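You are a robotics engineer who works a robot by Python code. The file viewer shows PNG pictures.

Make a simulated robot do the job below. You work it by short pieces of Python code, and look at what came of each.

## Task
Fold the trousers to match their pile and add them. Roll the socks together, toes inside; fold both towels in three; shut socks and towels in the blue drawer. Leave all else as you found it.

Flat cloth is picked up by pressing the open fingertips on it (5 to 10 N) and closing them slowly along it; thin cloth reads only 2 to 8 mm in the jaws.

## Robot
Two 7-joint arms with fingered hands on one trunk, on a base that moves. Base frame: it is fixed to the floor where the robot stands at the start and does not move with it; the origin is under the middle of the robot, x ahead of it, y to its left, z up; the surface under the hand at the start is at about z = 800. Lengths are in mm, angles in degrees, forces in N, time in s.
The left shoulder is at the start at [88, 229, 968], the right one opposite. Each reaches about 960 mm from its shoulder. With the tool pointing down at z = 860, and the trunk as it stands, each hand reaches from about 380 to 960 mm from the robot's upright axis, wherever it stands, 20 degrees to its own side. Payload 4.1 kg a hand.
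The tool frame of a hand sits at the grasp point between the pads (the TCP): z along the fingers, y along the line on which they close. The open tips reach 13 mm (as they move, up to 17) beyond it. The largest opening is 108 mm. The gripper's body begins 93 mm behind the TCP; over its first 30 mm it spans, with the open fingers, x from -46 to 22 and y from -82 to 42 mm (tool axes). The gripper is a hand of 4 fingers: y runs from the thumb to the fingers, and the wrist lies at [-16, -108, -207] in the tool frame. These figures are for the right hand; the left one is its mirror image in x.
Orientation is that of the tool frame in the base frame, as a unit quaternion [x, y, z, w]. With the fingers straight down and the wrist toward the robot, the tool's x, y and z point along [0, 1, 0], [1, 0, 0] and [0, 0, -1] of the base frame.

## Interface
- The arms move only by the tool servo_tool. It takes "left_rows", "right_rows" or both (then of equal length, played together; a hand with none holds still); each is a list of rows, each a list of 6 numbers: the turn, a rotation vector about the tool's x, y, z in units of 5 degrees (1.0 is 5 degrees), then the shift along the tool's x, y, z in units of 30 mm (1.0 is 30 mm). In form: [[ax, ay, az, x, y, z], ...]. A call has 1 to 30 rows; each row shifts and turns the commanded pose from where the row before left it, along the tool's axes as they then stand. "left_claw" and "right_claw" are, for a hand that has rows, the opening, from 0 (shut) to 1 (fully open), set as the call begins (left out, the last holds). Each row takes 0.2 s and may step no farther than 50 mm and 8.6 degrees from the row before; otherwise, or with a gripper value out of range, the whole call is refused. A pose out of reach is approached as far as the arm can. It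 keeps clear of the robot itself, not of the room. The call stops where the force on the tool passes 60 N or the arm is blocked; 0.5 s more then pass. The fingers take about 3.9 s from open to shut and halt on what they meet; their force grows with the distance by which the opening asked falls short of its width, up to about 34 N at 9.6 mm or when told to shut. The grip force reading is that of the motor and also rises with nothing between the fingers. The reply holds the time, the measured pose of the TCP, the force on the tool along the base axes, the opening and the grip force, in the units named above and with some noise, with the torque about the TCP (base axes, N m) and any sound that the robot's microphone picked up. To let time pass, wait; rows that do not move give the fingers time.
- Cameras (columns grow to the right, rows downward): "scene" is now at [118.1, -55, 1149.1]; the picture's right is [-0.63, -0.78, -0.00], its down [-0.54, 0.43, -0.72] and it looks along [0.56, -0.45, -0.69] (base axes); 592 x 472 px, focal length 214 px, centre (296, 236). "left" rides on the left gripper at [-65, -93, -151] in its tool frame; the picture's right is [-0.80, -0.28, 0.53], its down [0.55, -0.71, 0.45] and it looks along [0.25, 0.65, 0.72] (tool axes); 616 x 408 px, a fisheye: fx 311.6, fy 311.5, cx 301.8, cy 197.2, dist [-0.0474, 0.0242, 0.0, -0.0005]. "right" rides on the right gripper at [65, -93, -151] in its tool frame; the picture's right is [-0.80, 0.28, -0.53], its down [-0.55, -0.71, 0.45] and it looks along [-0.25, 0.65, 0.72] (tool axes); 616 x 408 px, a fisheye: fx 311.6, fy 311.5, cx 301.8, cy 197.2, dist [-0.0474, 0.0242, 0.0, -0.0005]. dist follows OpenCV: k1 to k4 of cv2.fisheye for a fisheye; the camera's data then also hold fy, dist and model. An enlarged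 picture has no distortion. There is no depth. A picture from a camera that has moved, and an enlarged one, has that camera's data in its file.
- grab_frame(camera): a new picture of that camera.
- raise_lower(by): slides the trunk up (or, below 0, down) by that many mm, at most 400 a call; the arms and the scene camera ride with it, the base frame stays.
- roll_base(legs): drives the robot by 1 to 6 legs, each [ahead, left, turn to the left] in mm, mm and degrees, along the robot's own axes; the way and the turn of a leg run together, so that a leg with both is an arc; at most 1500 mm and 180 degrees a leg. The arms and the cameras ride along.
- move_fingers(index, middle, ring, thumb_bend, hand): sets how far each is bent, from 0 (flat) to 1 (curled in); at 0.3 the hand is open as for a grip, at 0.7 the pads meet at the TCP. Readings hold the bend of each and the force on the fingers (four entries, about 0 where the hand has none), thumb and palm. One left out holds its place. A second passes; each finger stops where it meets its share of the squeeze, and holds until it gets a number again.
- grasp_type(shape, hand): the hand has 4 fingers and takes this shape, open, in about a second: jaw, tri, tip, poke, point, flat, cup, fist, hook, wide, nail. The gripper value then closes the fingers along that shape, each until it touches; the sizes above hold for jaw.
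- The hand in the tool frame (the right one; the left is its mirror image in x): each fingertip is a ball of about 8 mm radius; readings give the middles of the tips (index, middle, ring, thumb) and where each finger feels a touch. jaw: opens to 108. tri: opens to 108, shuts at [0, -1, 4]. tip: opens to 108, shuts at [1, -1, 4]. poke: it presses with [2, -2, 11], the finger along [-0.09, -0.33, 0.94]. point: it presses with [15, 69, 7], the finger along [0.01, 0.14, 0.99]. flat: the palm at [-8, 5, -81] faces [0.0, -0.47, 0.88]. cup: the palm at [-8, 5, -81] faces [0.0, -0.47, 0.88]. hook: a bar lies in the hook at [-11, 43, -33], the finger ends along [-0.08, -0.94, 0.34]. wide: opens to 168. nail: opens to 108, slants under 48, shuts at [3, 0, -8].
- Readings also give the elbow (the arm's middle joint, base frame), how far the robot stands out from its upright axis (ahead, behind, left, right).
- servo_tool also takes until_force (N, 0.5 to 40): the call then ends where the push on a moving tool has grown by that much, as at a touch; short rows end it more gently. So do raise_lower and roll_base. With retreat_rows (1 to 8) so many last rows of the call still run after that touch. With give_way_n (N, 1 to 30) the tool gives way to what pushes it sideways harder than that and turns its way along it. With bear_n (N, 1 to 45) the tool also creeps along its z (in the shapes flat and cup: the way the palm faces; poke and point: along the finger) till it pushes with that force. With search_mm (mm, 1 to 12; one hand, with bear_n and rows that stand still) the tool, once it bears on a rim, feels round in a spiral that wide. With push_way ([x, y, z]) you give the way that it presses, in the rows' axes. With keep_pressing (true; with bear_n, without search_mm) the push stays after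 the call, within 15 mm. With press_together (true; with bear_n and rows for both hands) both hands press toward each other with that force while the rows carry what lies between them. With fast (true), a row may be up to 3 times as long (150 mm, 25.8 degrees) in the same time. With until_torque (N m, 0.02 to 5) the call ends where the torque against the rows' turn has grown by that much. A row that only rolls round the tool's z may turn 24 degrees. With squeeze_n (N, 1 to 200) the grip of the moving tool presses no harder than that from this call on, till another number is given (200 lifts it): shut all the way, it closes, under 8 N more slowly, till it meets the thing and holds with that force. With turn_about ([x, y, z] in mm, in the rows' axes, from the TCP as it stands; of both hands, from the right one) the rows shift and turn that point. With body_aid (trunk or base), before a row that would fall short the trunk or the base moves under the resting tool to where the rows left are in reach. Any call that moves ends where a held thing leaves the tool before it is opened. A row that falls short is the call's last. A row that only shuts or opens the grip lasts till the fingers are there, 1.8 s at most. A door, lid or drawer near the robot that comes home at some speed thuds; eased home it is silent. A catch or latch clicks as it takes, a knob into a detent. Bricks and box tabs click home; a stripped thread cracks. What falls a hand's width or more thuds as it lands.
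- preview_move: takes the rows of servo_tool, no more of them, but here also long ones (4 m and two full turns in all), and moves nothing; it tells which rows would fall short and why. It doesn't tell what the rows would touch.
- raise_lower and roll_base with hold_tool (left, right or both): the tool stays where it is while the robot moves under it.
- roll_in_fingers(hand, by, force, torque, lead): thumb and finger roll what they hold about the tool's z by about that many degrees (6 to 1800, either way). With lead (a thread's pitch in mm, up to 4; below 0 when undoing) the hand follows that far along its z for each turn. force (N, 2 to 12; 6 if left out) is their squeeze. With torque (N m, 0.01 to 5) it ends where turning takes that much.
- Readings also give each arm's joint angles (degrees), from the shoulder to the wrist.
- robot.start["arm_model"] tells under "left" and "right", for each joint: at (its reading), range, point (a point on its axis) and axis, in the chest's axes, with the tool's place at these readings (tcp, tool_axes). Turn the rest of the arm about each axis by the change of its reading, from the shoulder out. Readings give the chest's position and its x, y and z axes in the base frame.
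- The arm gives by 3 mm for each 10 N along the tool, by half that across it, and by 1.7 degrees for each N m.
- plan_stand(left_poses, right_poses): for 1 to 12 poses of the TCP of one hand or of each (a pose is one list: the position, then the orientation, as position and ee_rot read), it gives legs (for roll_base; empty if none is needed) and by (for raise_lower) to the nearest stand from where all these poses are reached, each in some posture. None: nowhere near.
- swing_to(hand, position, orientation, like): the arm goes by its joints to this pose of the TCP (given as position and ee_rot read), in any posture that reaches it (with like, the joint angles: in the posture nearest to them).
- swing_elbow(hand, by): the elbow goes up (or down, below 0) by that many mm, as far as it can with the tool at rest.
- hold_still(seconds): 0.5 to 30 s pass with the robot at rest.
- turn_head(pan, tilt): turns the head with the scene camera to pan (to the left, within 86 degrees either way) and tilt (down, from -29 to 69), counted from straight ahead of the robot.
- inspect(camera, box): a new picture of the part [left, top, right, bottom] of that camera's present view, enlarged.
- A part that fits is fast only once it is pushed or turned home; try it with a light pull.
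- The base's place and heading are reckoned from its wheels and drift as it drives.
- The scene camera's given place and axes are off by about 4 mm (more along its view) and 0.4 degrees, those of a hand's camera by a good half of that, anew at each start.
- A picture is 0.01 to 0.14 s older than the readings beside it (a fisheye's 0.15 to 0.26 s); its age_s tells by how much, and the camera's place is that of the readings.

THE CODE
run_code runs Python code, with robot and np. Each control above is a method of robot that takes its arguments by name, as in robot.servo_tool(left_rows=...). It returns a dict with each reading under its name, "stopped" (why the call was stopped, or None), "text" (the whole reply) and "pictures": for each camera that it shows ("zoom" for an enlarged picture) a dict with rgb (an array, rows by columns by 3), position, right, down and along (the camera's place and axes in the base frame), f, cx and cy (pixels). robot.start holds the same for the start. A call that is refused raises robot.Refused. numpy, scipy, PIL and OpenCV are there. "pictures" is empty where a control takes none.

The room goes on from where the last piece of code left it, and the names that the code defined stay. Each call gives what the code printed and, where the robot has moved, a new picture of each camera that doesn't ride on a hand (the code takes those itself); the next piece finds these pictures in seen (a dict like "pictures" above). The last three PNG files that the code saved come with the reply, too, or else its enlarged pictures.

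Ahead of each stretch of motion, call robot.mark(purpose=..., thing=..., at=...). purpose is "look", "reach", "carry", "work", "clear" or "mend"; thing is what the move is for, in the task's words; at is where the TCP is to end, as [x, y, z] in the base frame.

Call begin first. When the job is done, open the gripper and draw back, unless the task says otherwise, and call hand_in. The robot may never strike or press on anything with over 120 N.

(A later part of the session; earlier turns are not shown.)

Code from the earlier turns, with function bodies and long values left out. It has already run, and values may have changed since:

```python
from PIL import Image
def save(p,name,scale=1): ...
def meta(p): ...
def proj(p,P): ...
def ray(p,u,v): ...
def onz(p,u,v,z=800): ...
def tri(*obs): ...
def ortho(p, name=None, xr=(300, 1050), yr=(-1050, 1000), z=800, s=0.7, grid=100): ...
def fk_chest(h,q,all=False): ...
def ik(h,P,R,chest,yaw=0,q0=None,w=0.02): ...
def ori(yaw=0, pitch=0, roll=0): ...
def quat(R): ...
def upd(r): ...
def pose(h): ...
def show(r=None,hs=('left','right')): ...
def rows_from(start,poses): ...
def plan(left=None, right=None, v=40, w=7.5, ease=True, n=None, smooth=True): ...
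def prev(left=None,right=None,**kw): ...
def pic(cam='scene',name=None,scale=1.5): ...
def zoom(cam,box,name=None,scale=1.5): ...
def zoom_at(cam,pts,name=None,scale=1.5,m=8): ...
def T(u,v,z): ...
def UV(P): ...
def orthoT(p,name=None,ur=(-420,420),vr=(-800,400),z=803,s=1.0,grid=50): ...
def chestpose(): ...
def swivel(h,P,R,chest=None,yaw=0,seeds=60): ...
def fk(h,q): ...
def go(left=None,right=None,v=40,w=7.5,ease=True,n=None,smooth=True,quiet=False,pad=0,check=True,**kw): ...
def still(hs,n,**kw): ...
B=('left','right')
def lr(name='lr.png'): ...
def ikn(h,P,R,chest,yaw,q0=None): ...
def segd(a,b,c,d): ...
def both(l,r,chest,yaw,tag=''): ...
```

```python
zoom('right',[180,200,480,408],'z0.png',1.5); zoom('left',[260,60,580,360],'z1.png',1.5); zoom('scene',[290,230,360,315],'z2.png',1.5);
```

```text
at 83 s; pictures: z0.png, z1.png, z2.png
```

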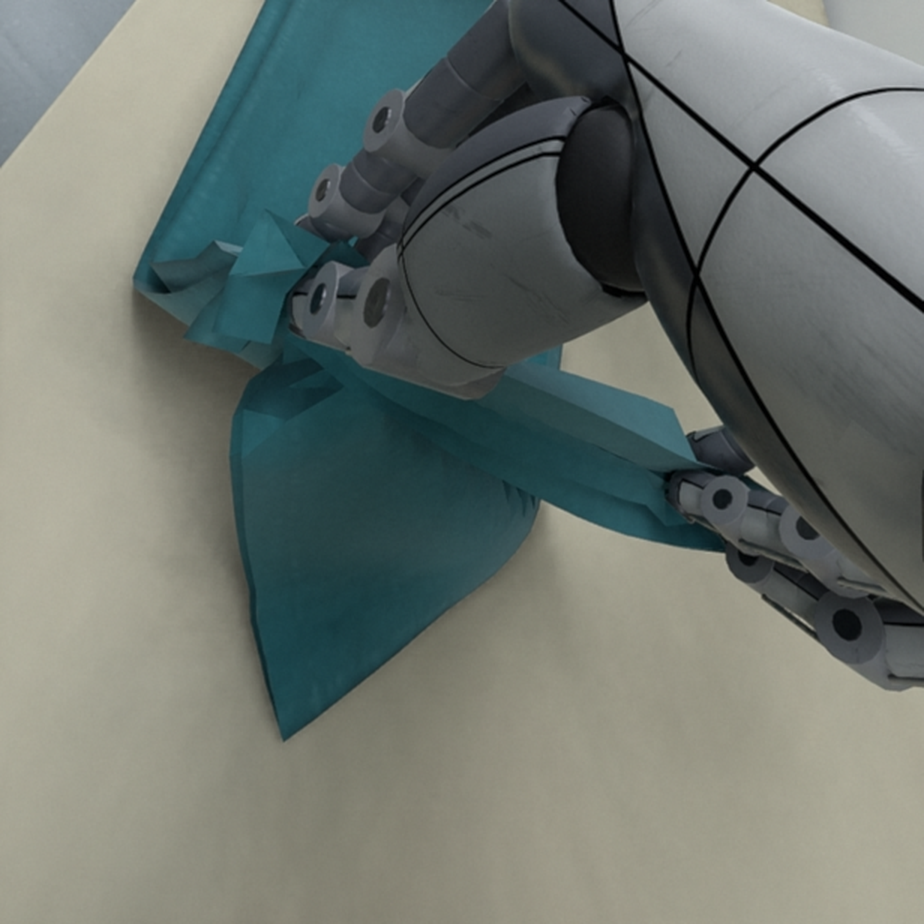

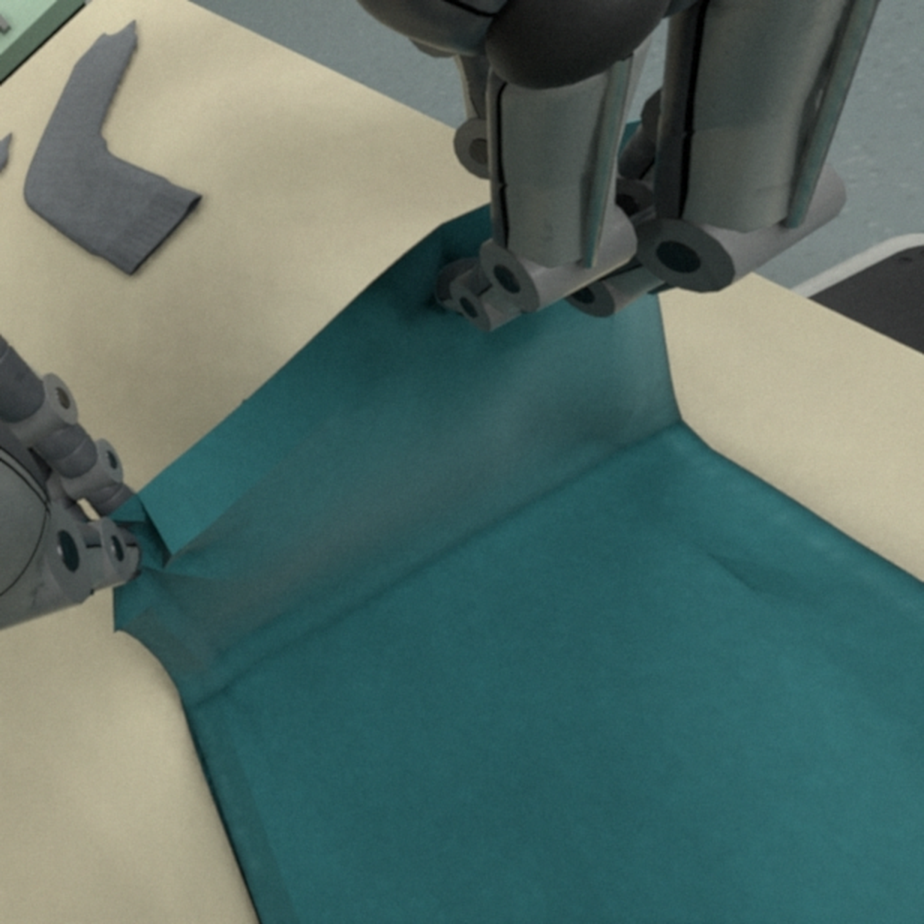

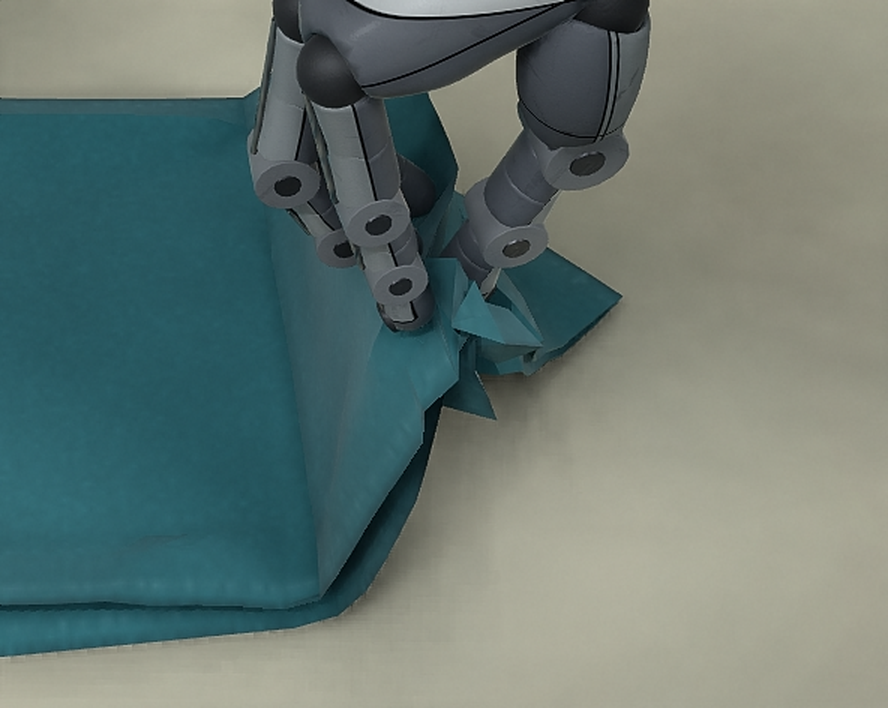

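```python
show(robot.roll_base(legs=[[-20,330,0]]))
print(UV(pose('left')[0]),UV(pose('right')[0]))
a,b=lr(); Z=zoom('scene',[220,180,480,340],'s.png',2)
```

```text
l [573.6 137.5 932.4] yaw -88.1 z [-0.  0. -1.] F [-2.9, -1.2, -1.2] w 0.0 gf 12.0 q [68, 27, -40, 99, 83, -83, -13] el [406.0, 505.0, 998.0]
r [420.4 127.5 930.9] yaw 92.6 z [ 0.  0. -1.] F [1.1, 1.0, -1.6] w 0.0 gf 12.2 q [58, 52, -39, 135, 94, -76, -3] el [337.0, -283.0, 1013.0]
t 85.4 base [-45.2, 190.6, 0.4] chest [-39.3, 186.5, 1087.4]
[-123.7 -257.3  932.4] [-277.2 -260.7  930.9]
at 85 s; pictures: scene, lr.png, s.png
```

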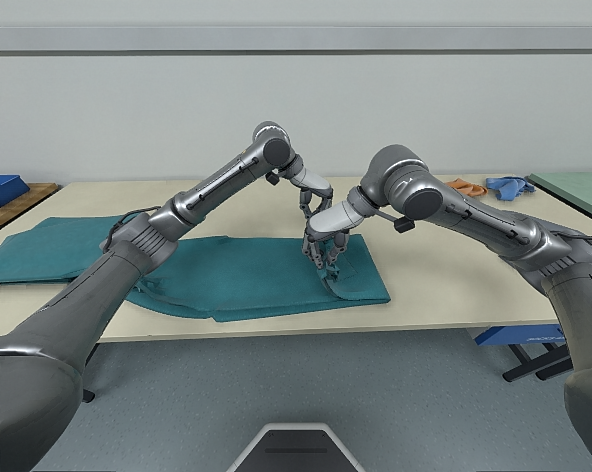

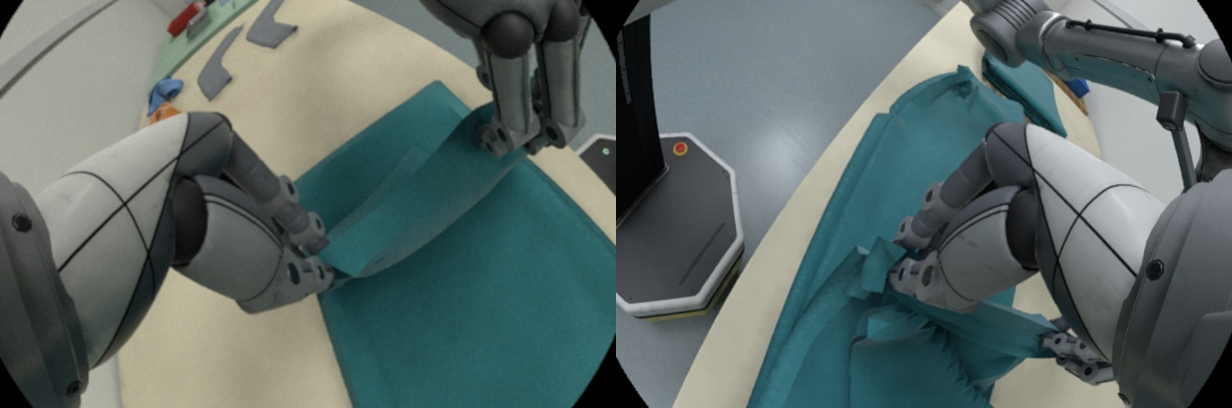

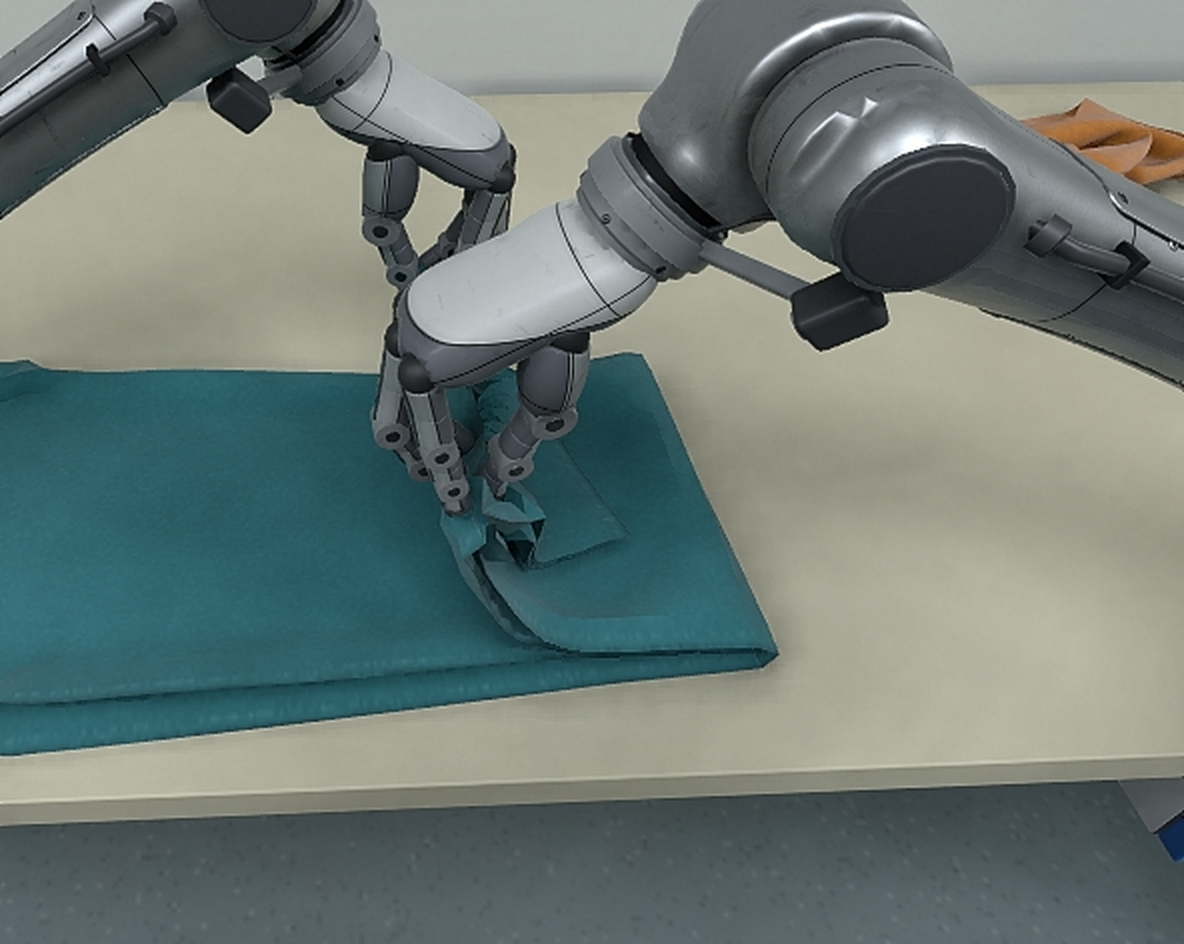

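```python
go(left=[(T(-124,-185,895),None),(T(-125,-143,836),None)],right=[(T(-279,-187,895),None),(T(-281,-145,836),None)],v=22)
a,b=lr(); Z=zoom('scene',[200,200,460,340],'s.png',2); orthoT(Z,'o.png',ur=(-400,50),vr=(-550,100),s=1.6,z=815);
```

```text
> left joints allow a turn about the tool's z of: [160.0, -80.0]
  > right joints allow a turn about the tool's z of: [140.0, -80.0]
l [566.5 252.8 836. ] yaw -88.1 z [-0. -0. -1.] F [-3.3, -2.2, -2.5] w 0.0 gf 11.6 q [53, 38, -38, 106, 84, -80, -24] el [347.0, 596.0, 939.0]
r [412.  244.  836.9] yaw 92.6 z [ 0. -0. -1.] F [3.5, -0.7, 0.9] w 0.0 gf 11.5 q [57, 34, -56, 129, 71, -72, 4] el [369.0, -186.0, 942.0]
t 87.7 base [-45.2, 190.5, 0.4] chest [-39.6, 187.7, 1087.4]
at 88 s; pictures: scene, lr.png, s.png, o.png
```

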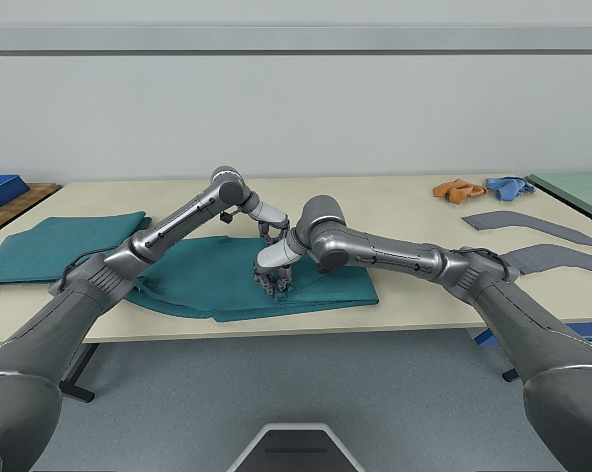

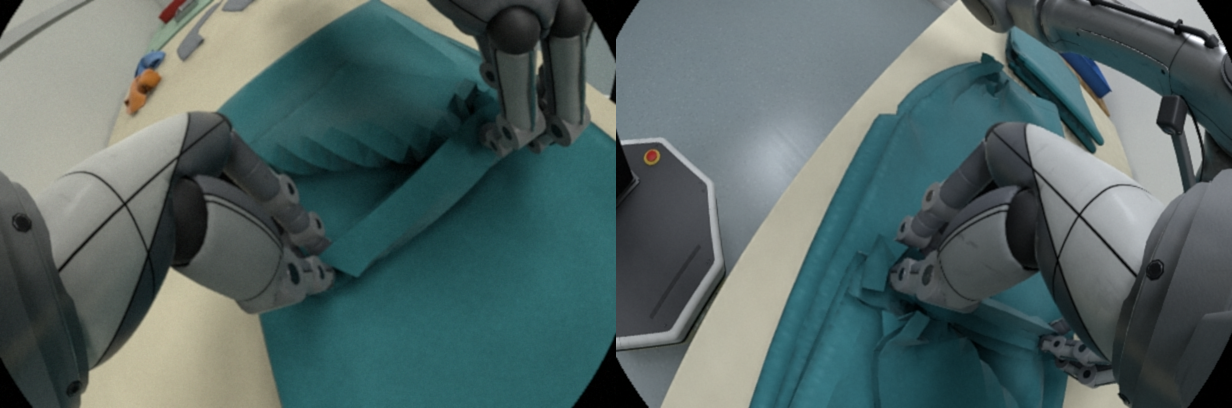

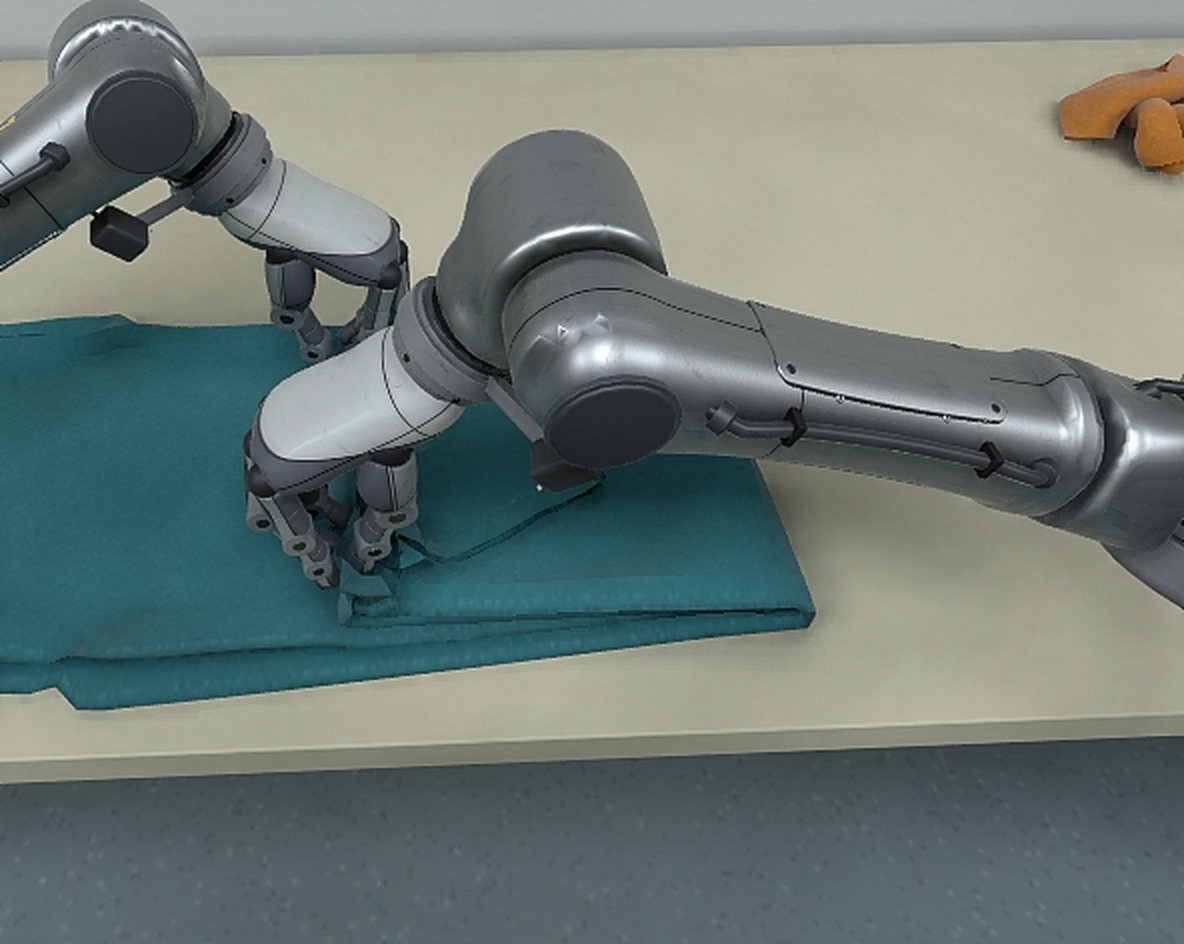

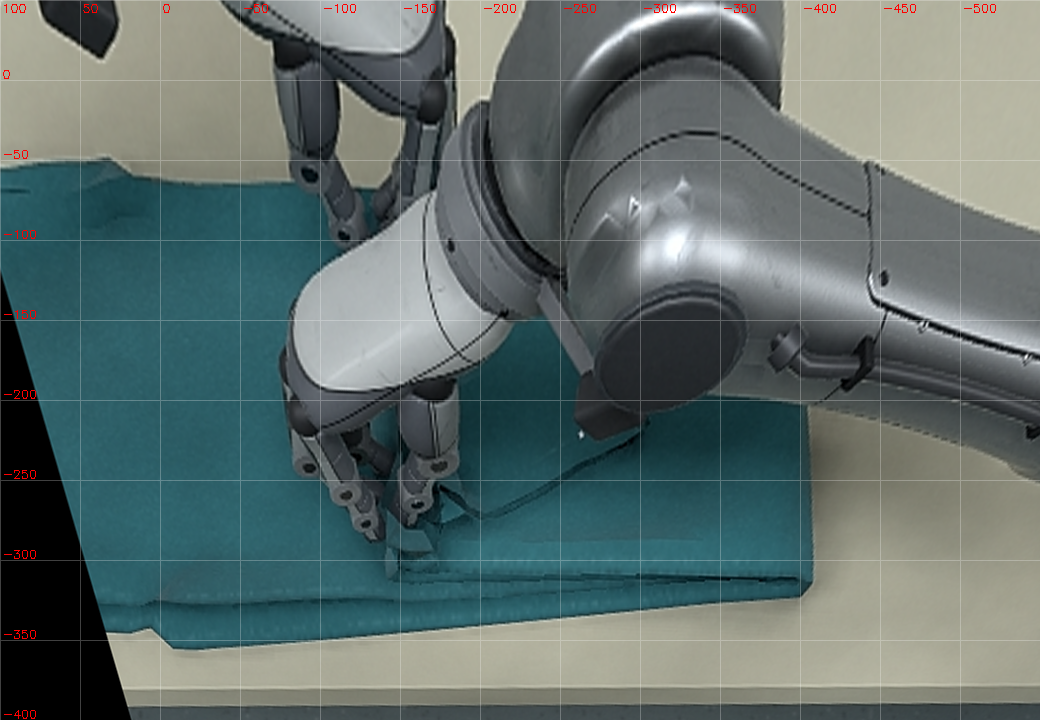

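```python
robot.mark(purpose='clear',thing='trousers',at=T(-125,-60,900).tolist())
go(left=[(T(-125,-138,831),None)],right=[(T(-281,-140,831),None)],n=6,left_claw=.4,right_claw=.4,quiet=True)
go(left=[(T(-125,-115,828),None),(T(-125,-72,829),None),(T(-125,-58,860),None),(T(-125,-70,905),None)],right=[(T(-281,-117,828),None),(T(-281,-74,829),None),(T(-281,-62,860),None),(T(-295,-90,905),None)],v=18)
a,b=lr(); Z=zoom('scene',[200,200,460,340],'s.png',2); orthoT(a,'o.png',ur=(-400,50),vr=(-550,100),s=1.6,z=822);
```

```text
> left joints allow a turn about the tool's z of: [160.0, -90.0]
  > right joints allow a turn about the tool's z of: [140.0, -90.0]
l [564.4 324.8 904.7] yaw -88.1 z [-0. -0. -1.] F [-1.7, -1.0, -2.6] w 43.2 gf 0.1 q [55, 47, -31, 108, 94, -85, -26] el [336.0, 643.0, 981.0]
r [395.5 296.2 905.1] yaw 92.5 z [ 0.  0. -1.] F [0.6, -0.6, -1.0] w 44.0 gf 0.1 q [66, 28, -53, 128, 74, -77, 13] el [403.0, -129.0, 980.0]
t 93.9 base [-45.2, 190.5, 0.4] chest [-39.5, 188.4, 1087.4]
at 94 s; pictures: scene, lr.png, s.png, o.png
```

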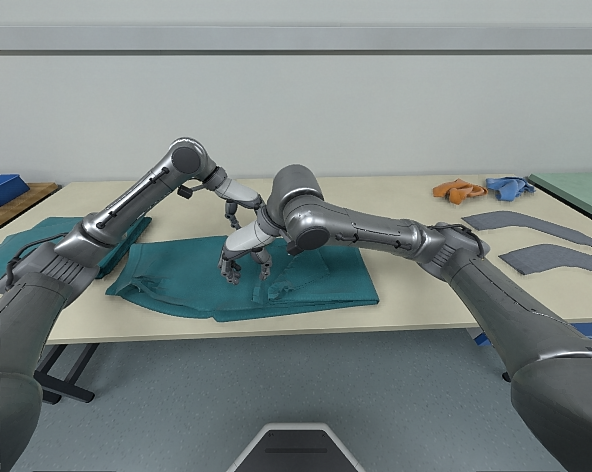

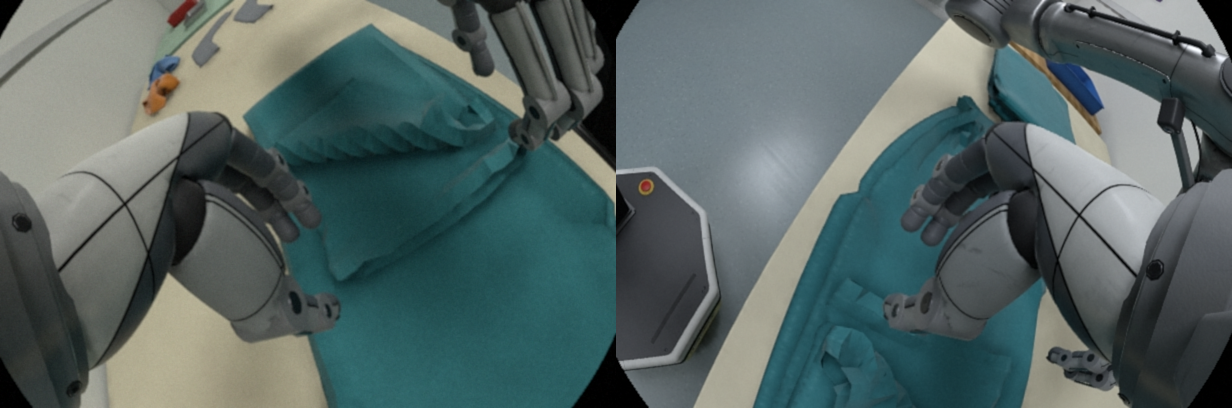

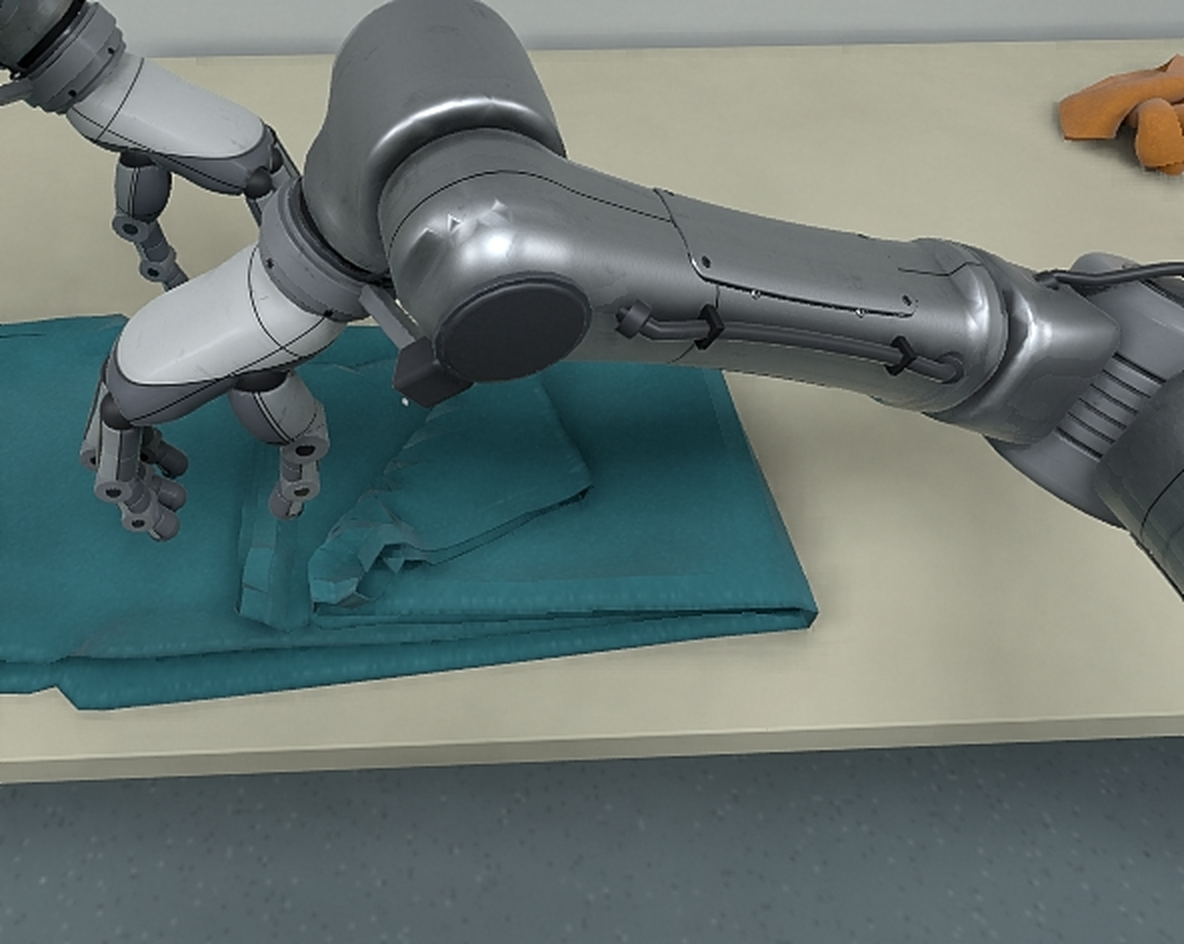

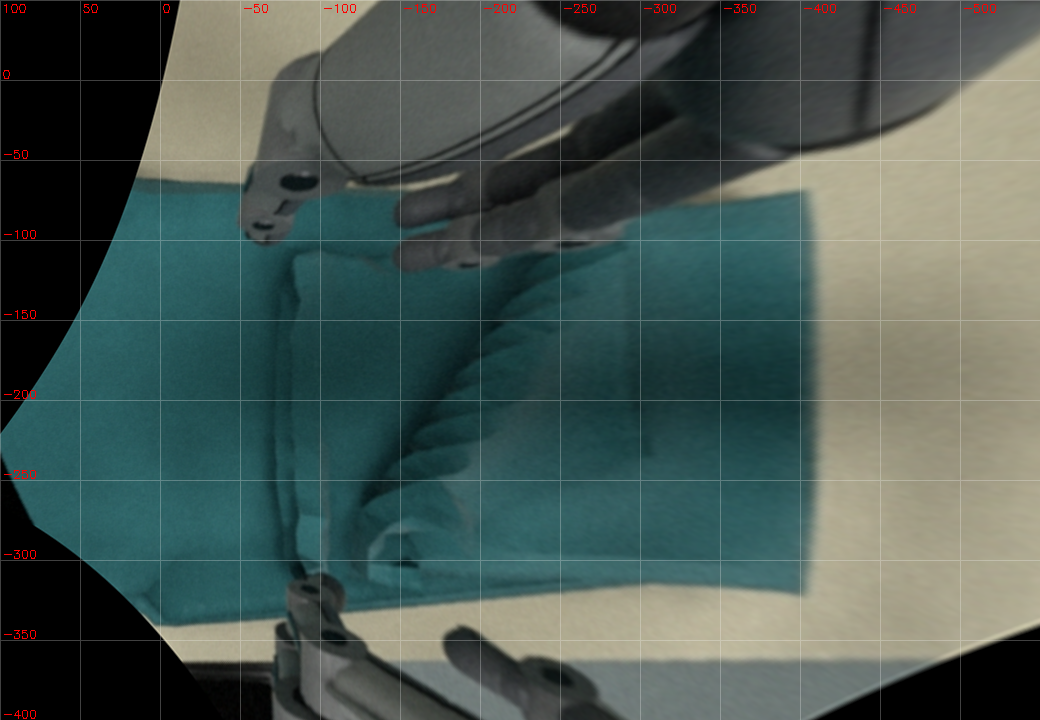

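```python
print(UV(onz(Z,592/2,490/2,824)))
robot.mark(purpose='mend',thing='trousers',at=T(-86,-68,840).tolist())
Rl=ori(-121,-28)
go(left=[(T(-160,-160,915),ori(-100,-10)),(T(-240,-300,880),Rl)],right=[(T(-310,-330,925),ori(70)),(T(-300,-600,930),ori(50))],v=45)
a,b=lr(); orthoT(a,'o.png',ur=(-400,50),vr=(-550,100),s=1.6,z=822);Z=zoom('scene',[200,200,460,340],'s.png',2)
```

```text
[-231.3 -293.4  824. ]
Traceback (most recent call last):
  File "code42", line 5, in <module>
    go(left=[(T(-160,-160,915),ori(-100,-10)),(T(-240,-300,880),Rl)],right=[(T(-310,-330,925),ori(70)),(T(-300,-600,930),ori(50))],v=45)
    ~~^^^^^^^^^^^^^^^^^^^^^^^^^^^^^^^^^^^^^^^^^^^^^^^^^^^^^^^^^^^^^^^^^^^^^^^^^^^^^^^^^^^^^^^^^^^^^^^^^^^^^^^^^^^^^^^^^^^^^^^^^^^^^^^^^^
  File "code14", line 10, in go
    if 'every row is in reach' not in t or 'short' in t: raise RuntimeError('preview (part %d): '%i+t)
                                                         ^^^^^^^^^^^^^^^^^^^^^^^^^^^^^^^^^^^^^^^^^^^^^
RuntimeError: preview (part 0): right hand would fall short: row 6, 7, 8, 9, 10, 11 (row 6: joint 3, 4 at its end (1 is at the shoulder); short by 23.0 mm and 2.0 degrees; another posture of the arm reaches the last pose; with body_aid the robot looks for a place from which the rows are in reach)
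left fingertips at the last pose, as now bent (base frame): [[441.0, 74.0, 862.0], [456.0, 64.0, 863.0], [470.0, 52.0, 866.0], [475.0, 112.0, 891.0]]
right fingertips at the last pose, as now bent (base frame): [[426.0, -184.0, 926.0], [438.0, -196.0, 926.0], [453.0, -207.0, 930.0], [396.0, -236.0, 927.0]]
at 94 s; pictures: scene
```

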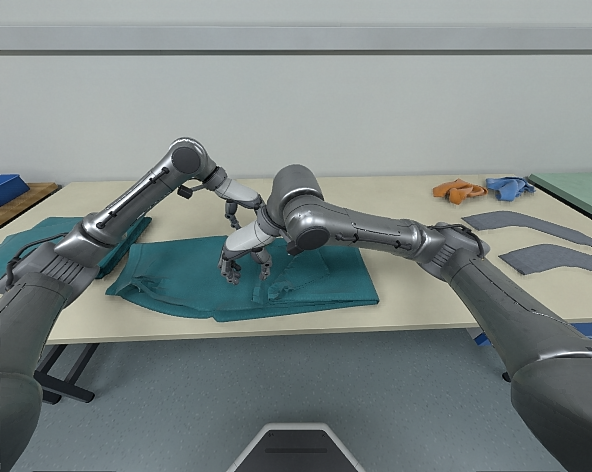

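```python
go(left=[(T(-140,-150,915),ori(-100,-10)),(T(-238,-292,880),Rl)],right=[(T(-270,-330,920),ori(92)),(T(-250,-560,920),ori(88))],v=45)
a,b=lr(); orthoT(a,'o.png',ur=(-400,50),vr=(-550,100),s=1.6,z=824);Z=zoom('scene',[200,200,460,340],'s.png',2)
```

```text
> left joints allow a turn about the tool's z of: [100.0, -160.0]
  > right joints allow a turn about the tool's z of: [90.0, -150.0]
l [460.7  96.2 880.5] yaw -120.8 z [ 0.24  0.4  -0.88] F [-0.5, -1.3, -1.6] w 43.2 gf 0.0 q [77, 17, -58, 106, 84, -99, -22] el [422.0, 417.0, 1026.0]
r [ 460.7 -170.5  918.9] yaw 88.2 z [-0.  0. -1.] F [-1.1, -0.1, -0.5] w 44.0 gf 0.0 q [32, 80, -15, 116, 119, -82, -47] el [162.0, -413.0, 1060.0]
t 97.3 base [-45.2, 190.5, 0.4] chest [-40.1, 185.0, 1086.5]
at 97 s; pictures: scene, lr.png, o.png, s.png
```

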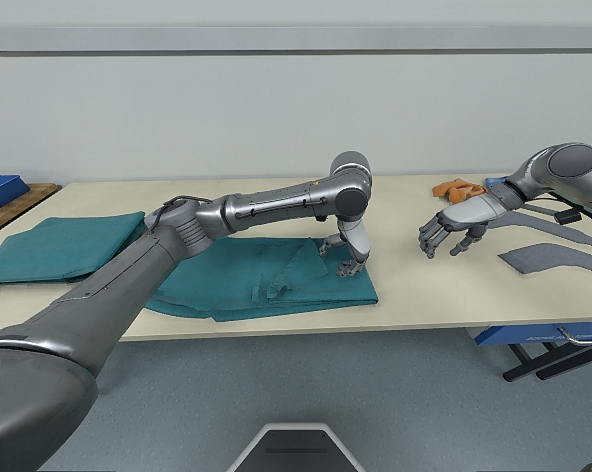

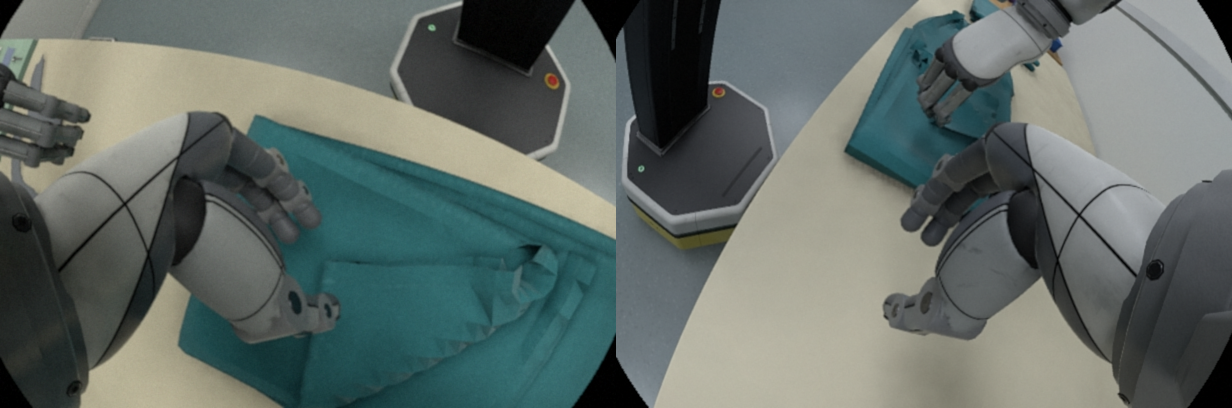

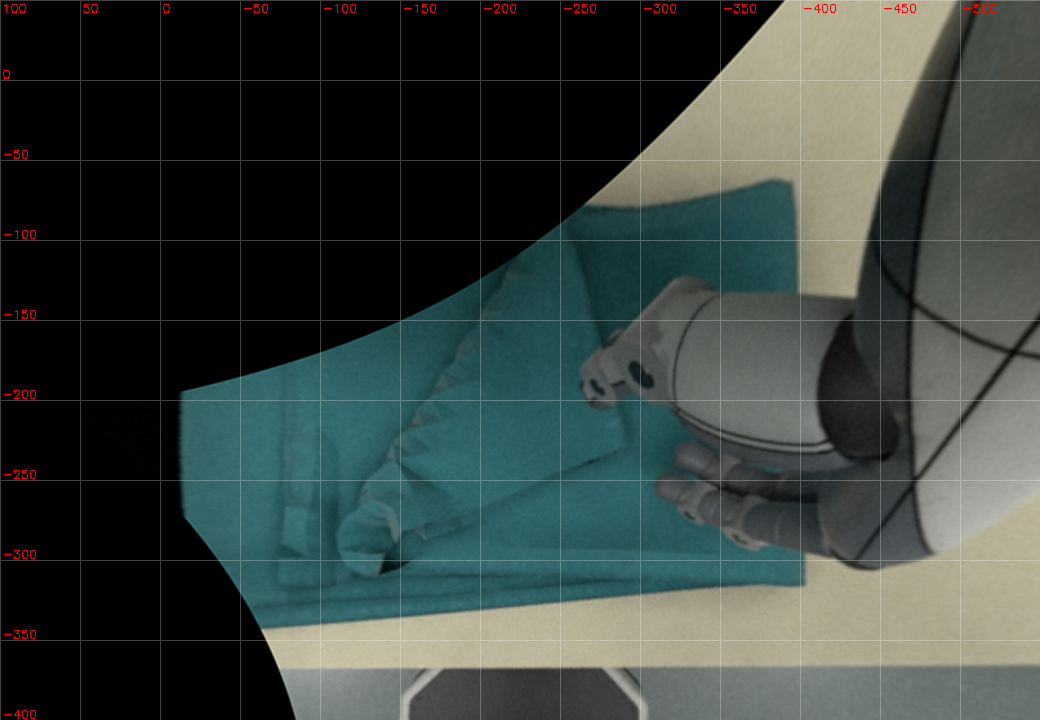

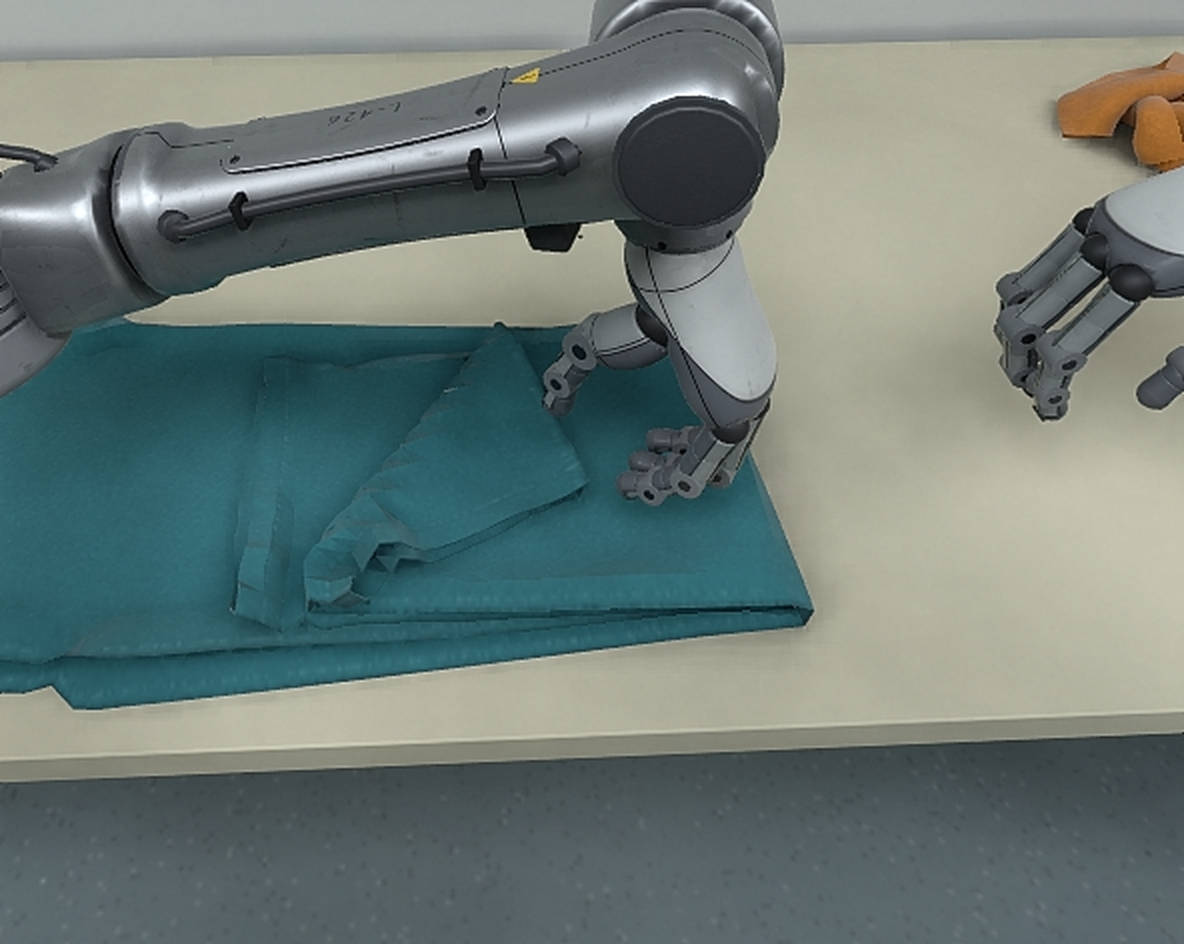

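```python
go(left=[(T(-238,-290,848),None),(T(-236,-287,840.5),None),(T(-225,-271,840),None),(T(-165,-183,840),None)],v=16)
a,b=lr(); Z=zoom('scene',[200,200,460,340],'s.png',2)
```

```text
> left joints allow a turn about the tool's z of: [150.0, -110.0]
l [529.5 210.5 839.6] yaw -120.8 z [ 0.24  0.4  -0.88] F [1.3, -1.4, -1.5] w 43.2 gf 0.1 q [70, 30, -57, 105, 84, -97, -36] el [407.0, 513.0, 1008.0]
t 100.1 base [-45.2, 190.5, 0.4] chest [-40.0, 185.7, 1086.6]
at 101 s; pictures: scene, lr.png, s.png
```

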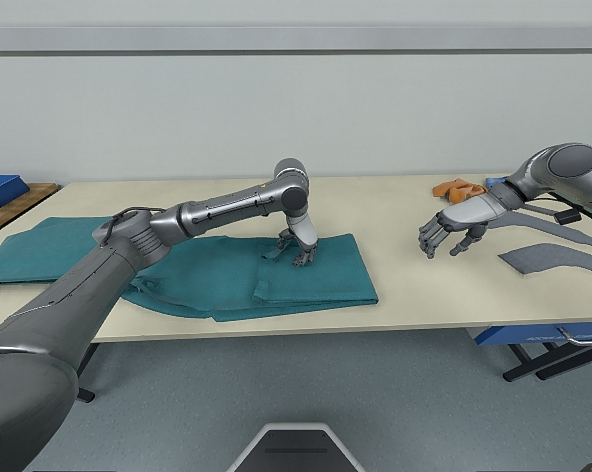

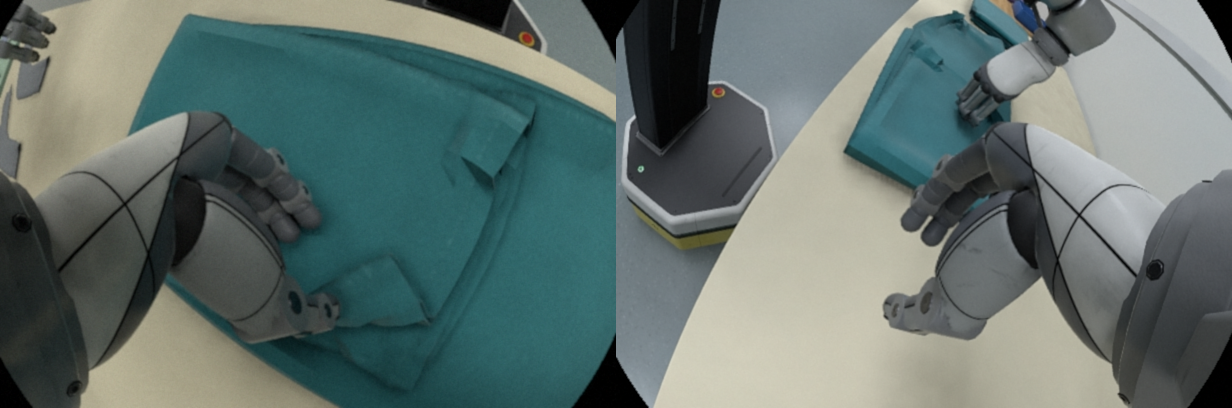

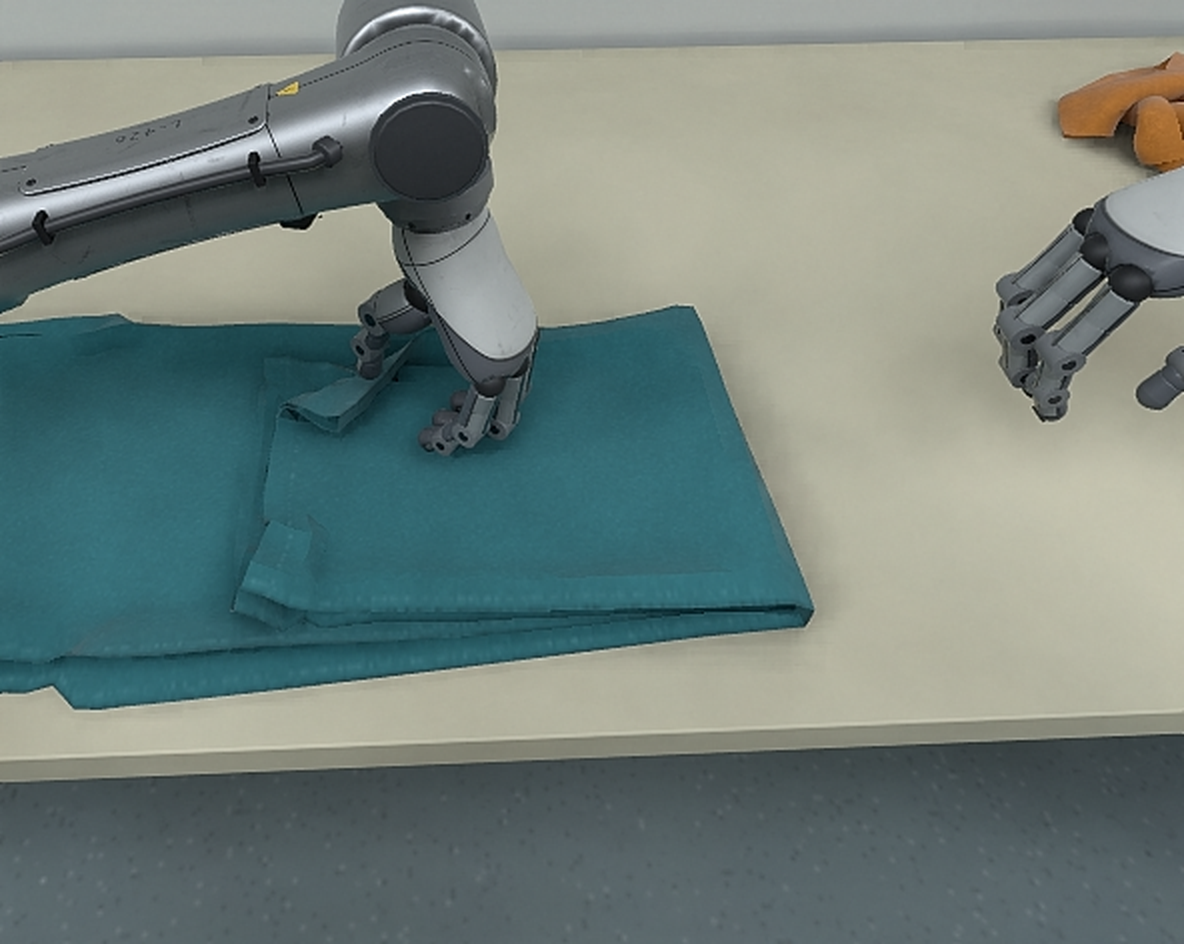

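```python
print(UV(onz(Z,338/2,432/2,826)),UV(onz(Z,282/2,412/2,826)),UV(onz(Z,410/2,345/2,826)))
c=UV(onz(Z,338/2,432/2,826))[:2]; d=np.array([.78,.63]); off=np.array([12,23])
Rl2=ori(-132,-28)
p1=c-22*d+off; p2=c+105*d+off
go(left=[(T(*(p1+[3,-18]),840),Rl2),(T(*p1,840),Rl2),(T(*p2,839),Rl2),(T(*(p2+10*d),870),Rl2),(T(-90,20,925),ori(-100,-10))],v=18)
a,b=lr(); Z=zoom('scene',[200,200,460,340],'s.png',2)
```

```text
[-181.4 -138.5  826. ] [-162.6 -101.   826. ] [-102.3 -186.2  826. ]
  > left joints allow a turn about the tool's z of: [130.0, -200.0]
l [596.4 416.5 924.8] yaw -100.4 z [ 0.04  0.17 -0.98] F [-0.2, -1.6, -1.7] w 43.2 gf 0.0 q [64, 54, -39, 95, 103, -94, -47] el [342.0, 661.0, 1050.0]
t 104.8 base [-45.2, 190.5, 0.4] chest [-39.9, 186.7, 1086.5]
at 105 s; pictures: scene, lr.png, s.png
```

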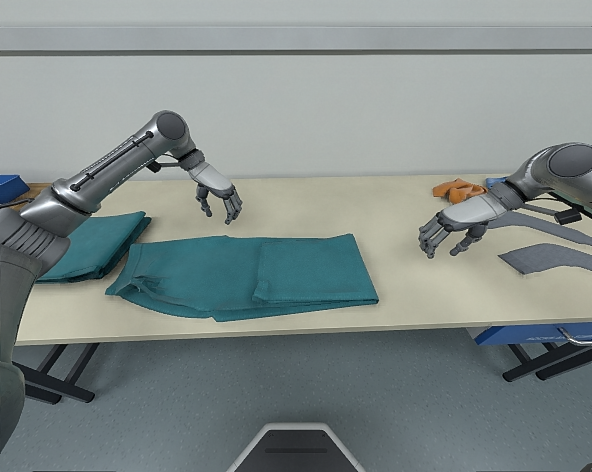

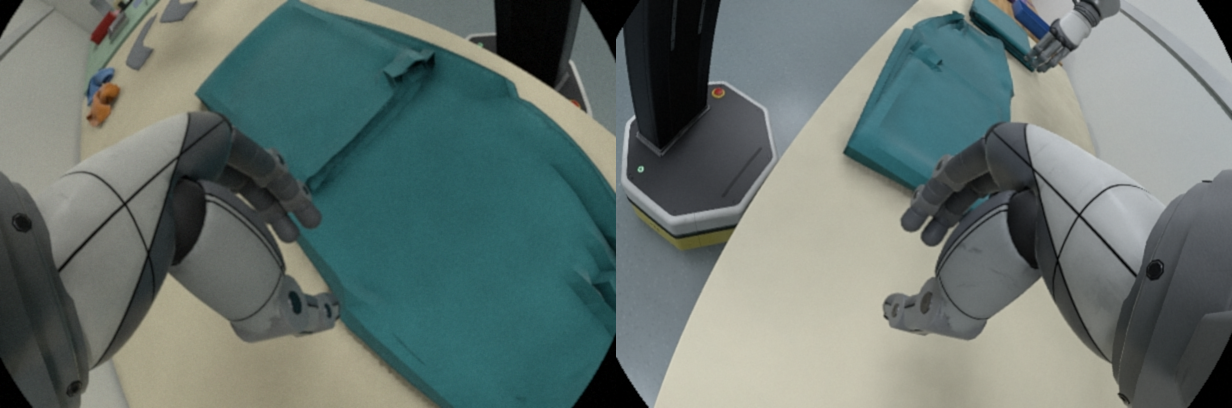

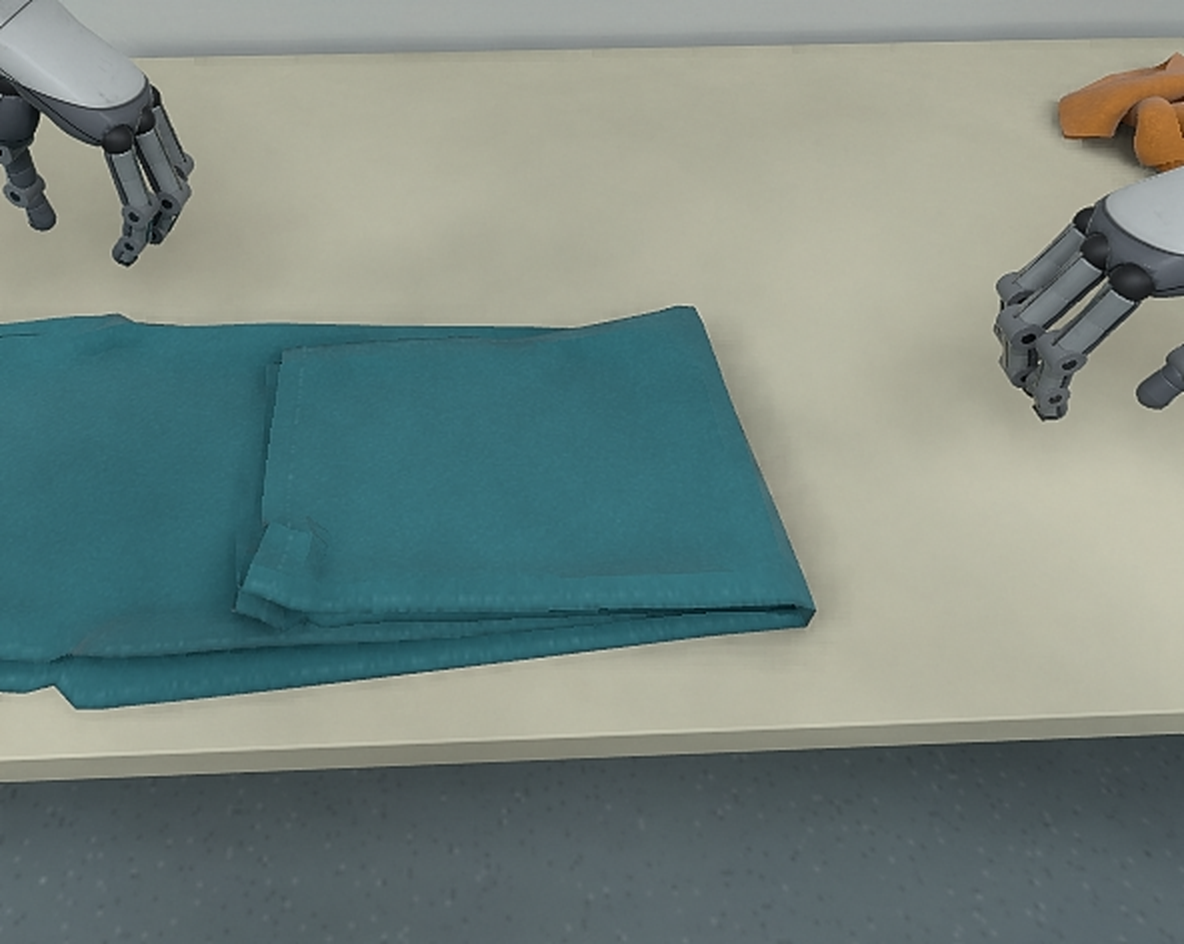

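```python
robot.mark(purpose='reach',thing='trousers',at=T(-100,280,815).tolist())
go(left=[(T(-100,-95,905),ori(-88))],right=[(T(-250,-330,915),ori(92)),(T(-245,-95,905),ori(92))][1:],v=45)
show(robot.roll_base(legs=[[-14,370,0]]))
print(UV(pose('left')[0]),UV(pose('right')[0]))
a,b=lr()
A=orthoT(a,None,ur=(-350,0),vr=(100,400),z=810,s=1.8); Bm=orthoT(b,None,ur=(-350,0),vr=(100,400),z=810,s=1.8)
Image.fromarray(np.hstack([A,Bm])).save('o.png')
zoom('right',[100,100,400,400],'z.png');
```

```text
> left joints allow a turn about the tool's z of: [150.0, -70.0]
  > right joints allow a turn about the tool's z of: [150.0, -80.0]
l [590.1 300.1 905.3] yaw -88.1 z [-0.  0. -1.] F [-2.3, -0.4, -1.1] w 43.2 gf 0.1 q [61, 46, -39, 102, 96, -80, -27] el [357.0, 628.0, 1009.0]
r [447.2 293.8 903.6] yaw 91.6 z [ 0. -0. -1.] F [-0.3, -1.9, -2.0] w 44.0 gf 0.0 q [67, 28, -52, 120, 77, -76, 6] el [405.0, -129.0, 987.0]
t 108.4 base [-45.2, 190.5, 0.4] chest [-39.3, 188.2, 1086.5]
l [575.6 656.2 905.6] yaw -88.2 z [-0.  0. -1.] F [-2.6, -0.1, -2.2] w 43.2 gf 0.0 q [61, 46, -39, 102, 96, -80, -27] el [344.0, 986.0, 1010.0]
r [432.3 650.3 903.7] yaw 91.4 z [ 0. -0. -1.] F [-0.7, -0.5, -0.9] w 44.0 gf 0.1 q [67, 28, -52, 120, 77, -76, 6] el [389.0, 228.0, 987.0]
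t 110.8 base [-62.2, 549.1, 0.1] chest [-54.1, 546.7, 1086.5]
[-99.1 260.8 905.6] [-242.5  261.1  903.7]
at 111 s; pictures: scene, lr.png, o.png, z.png
```

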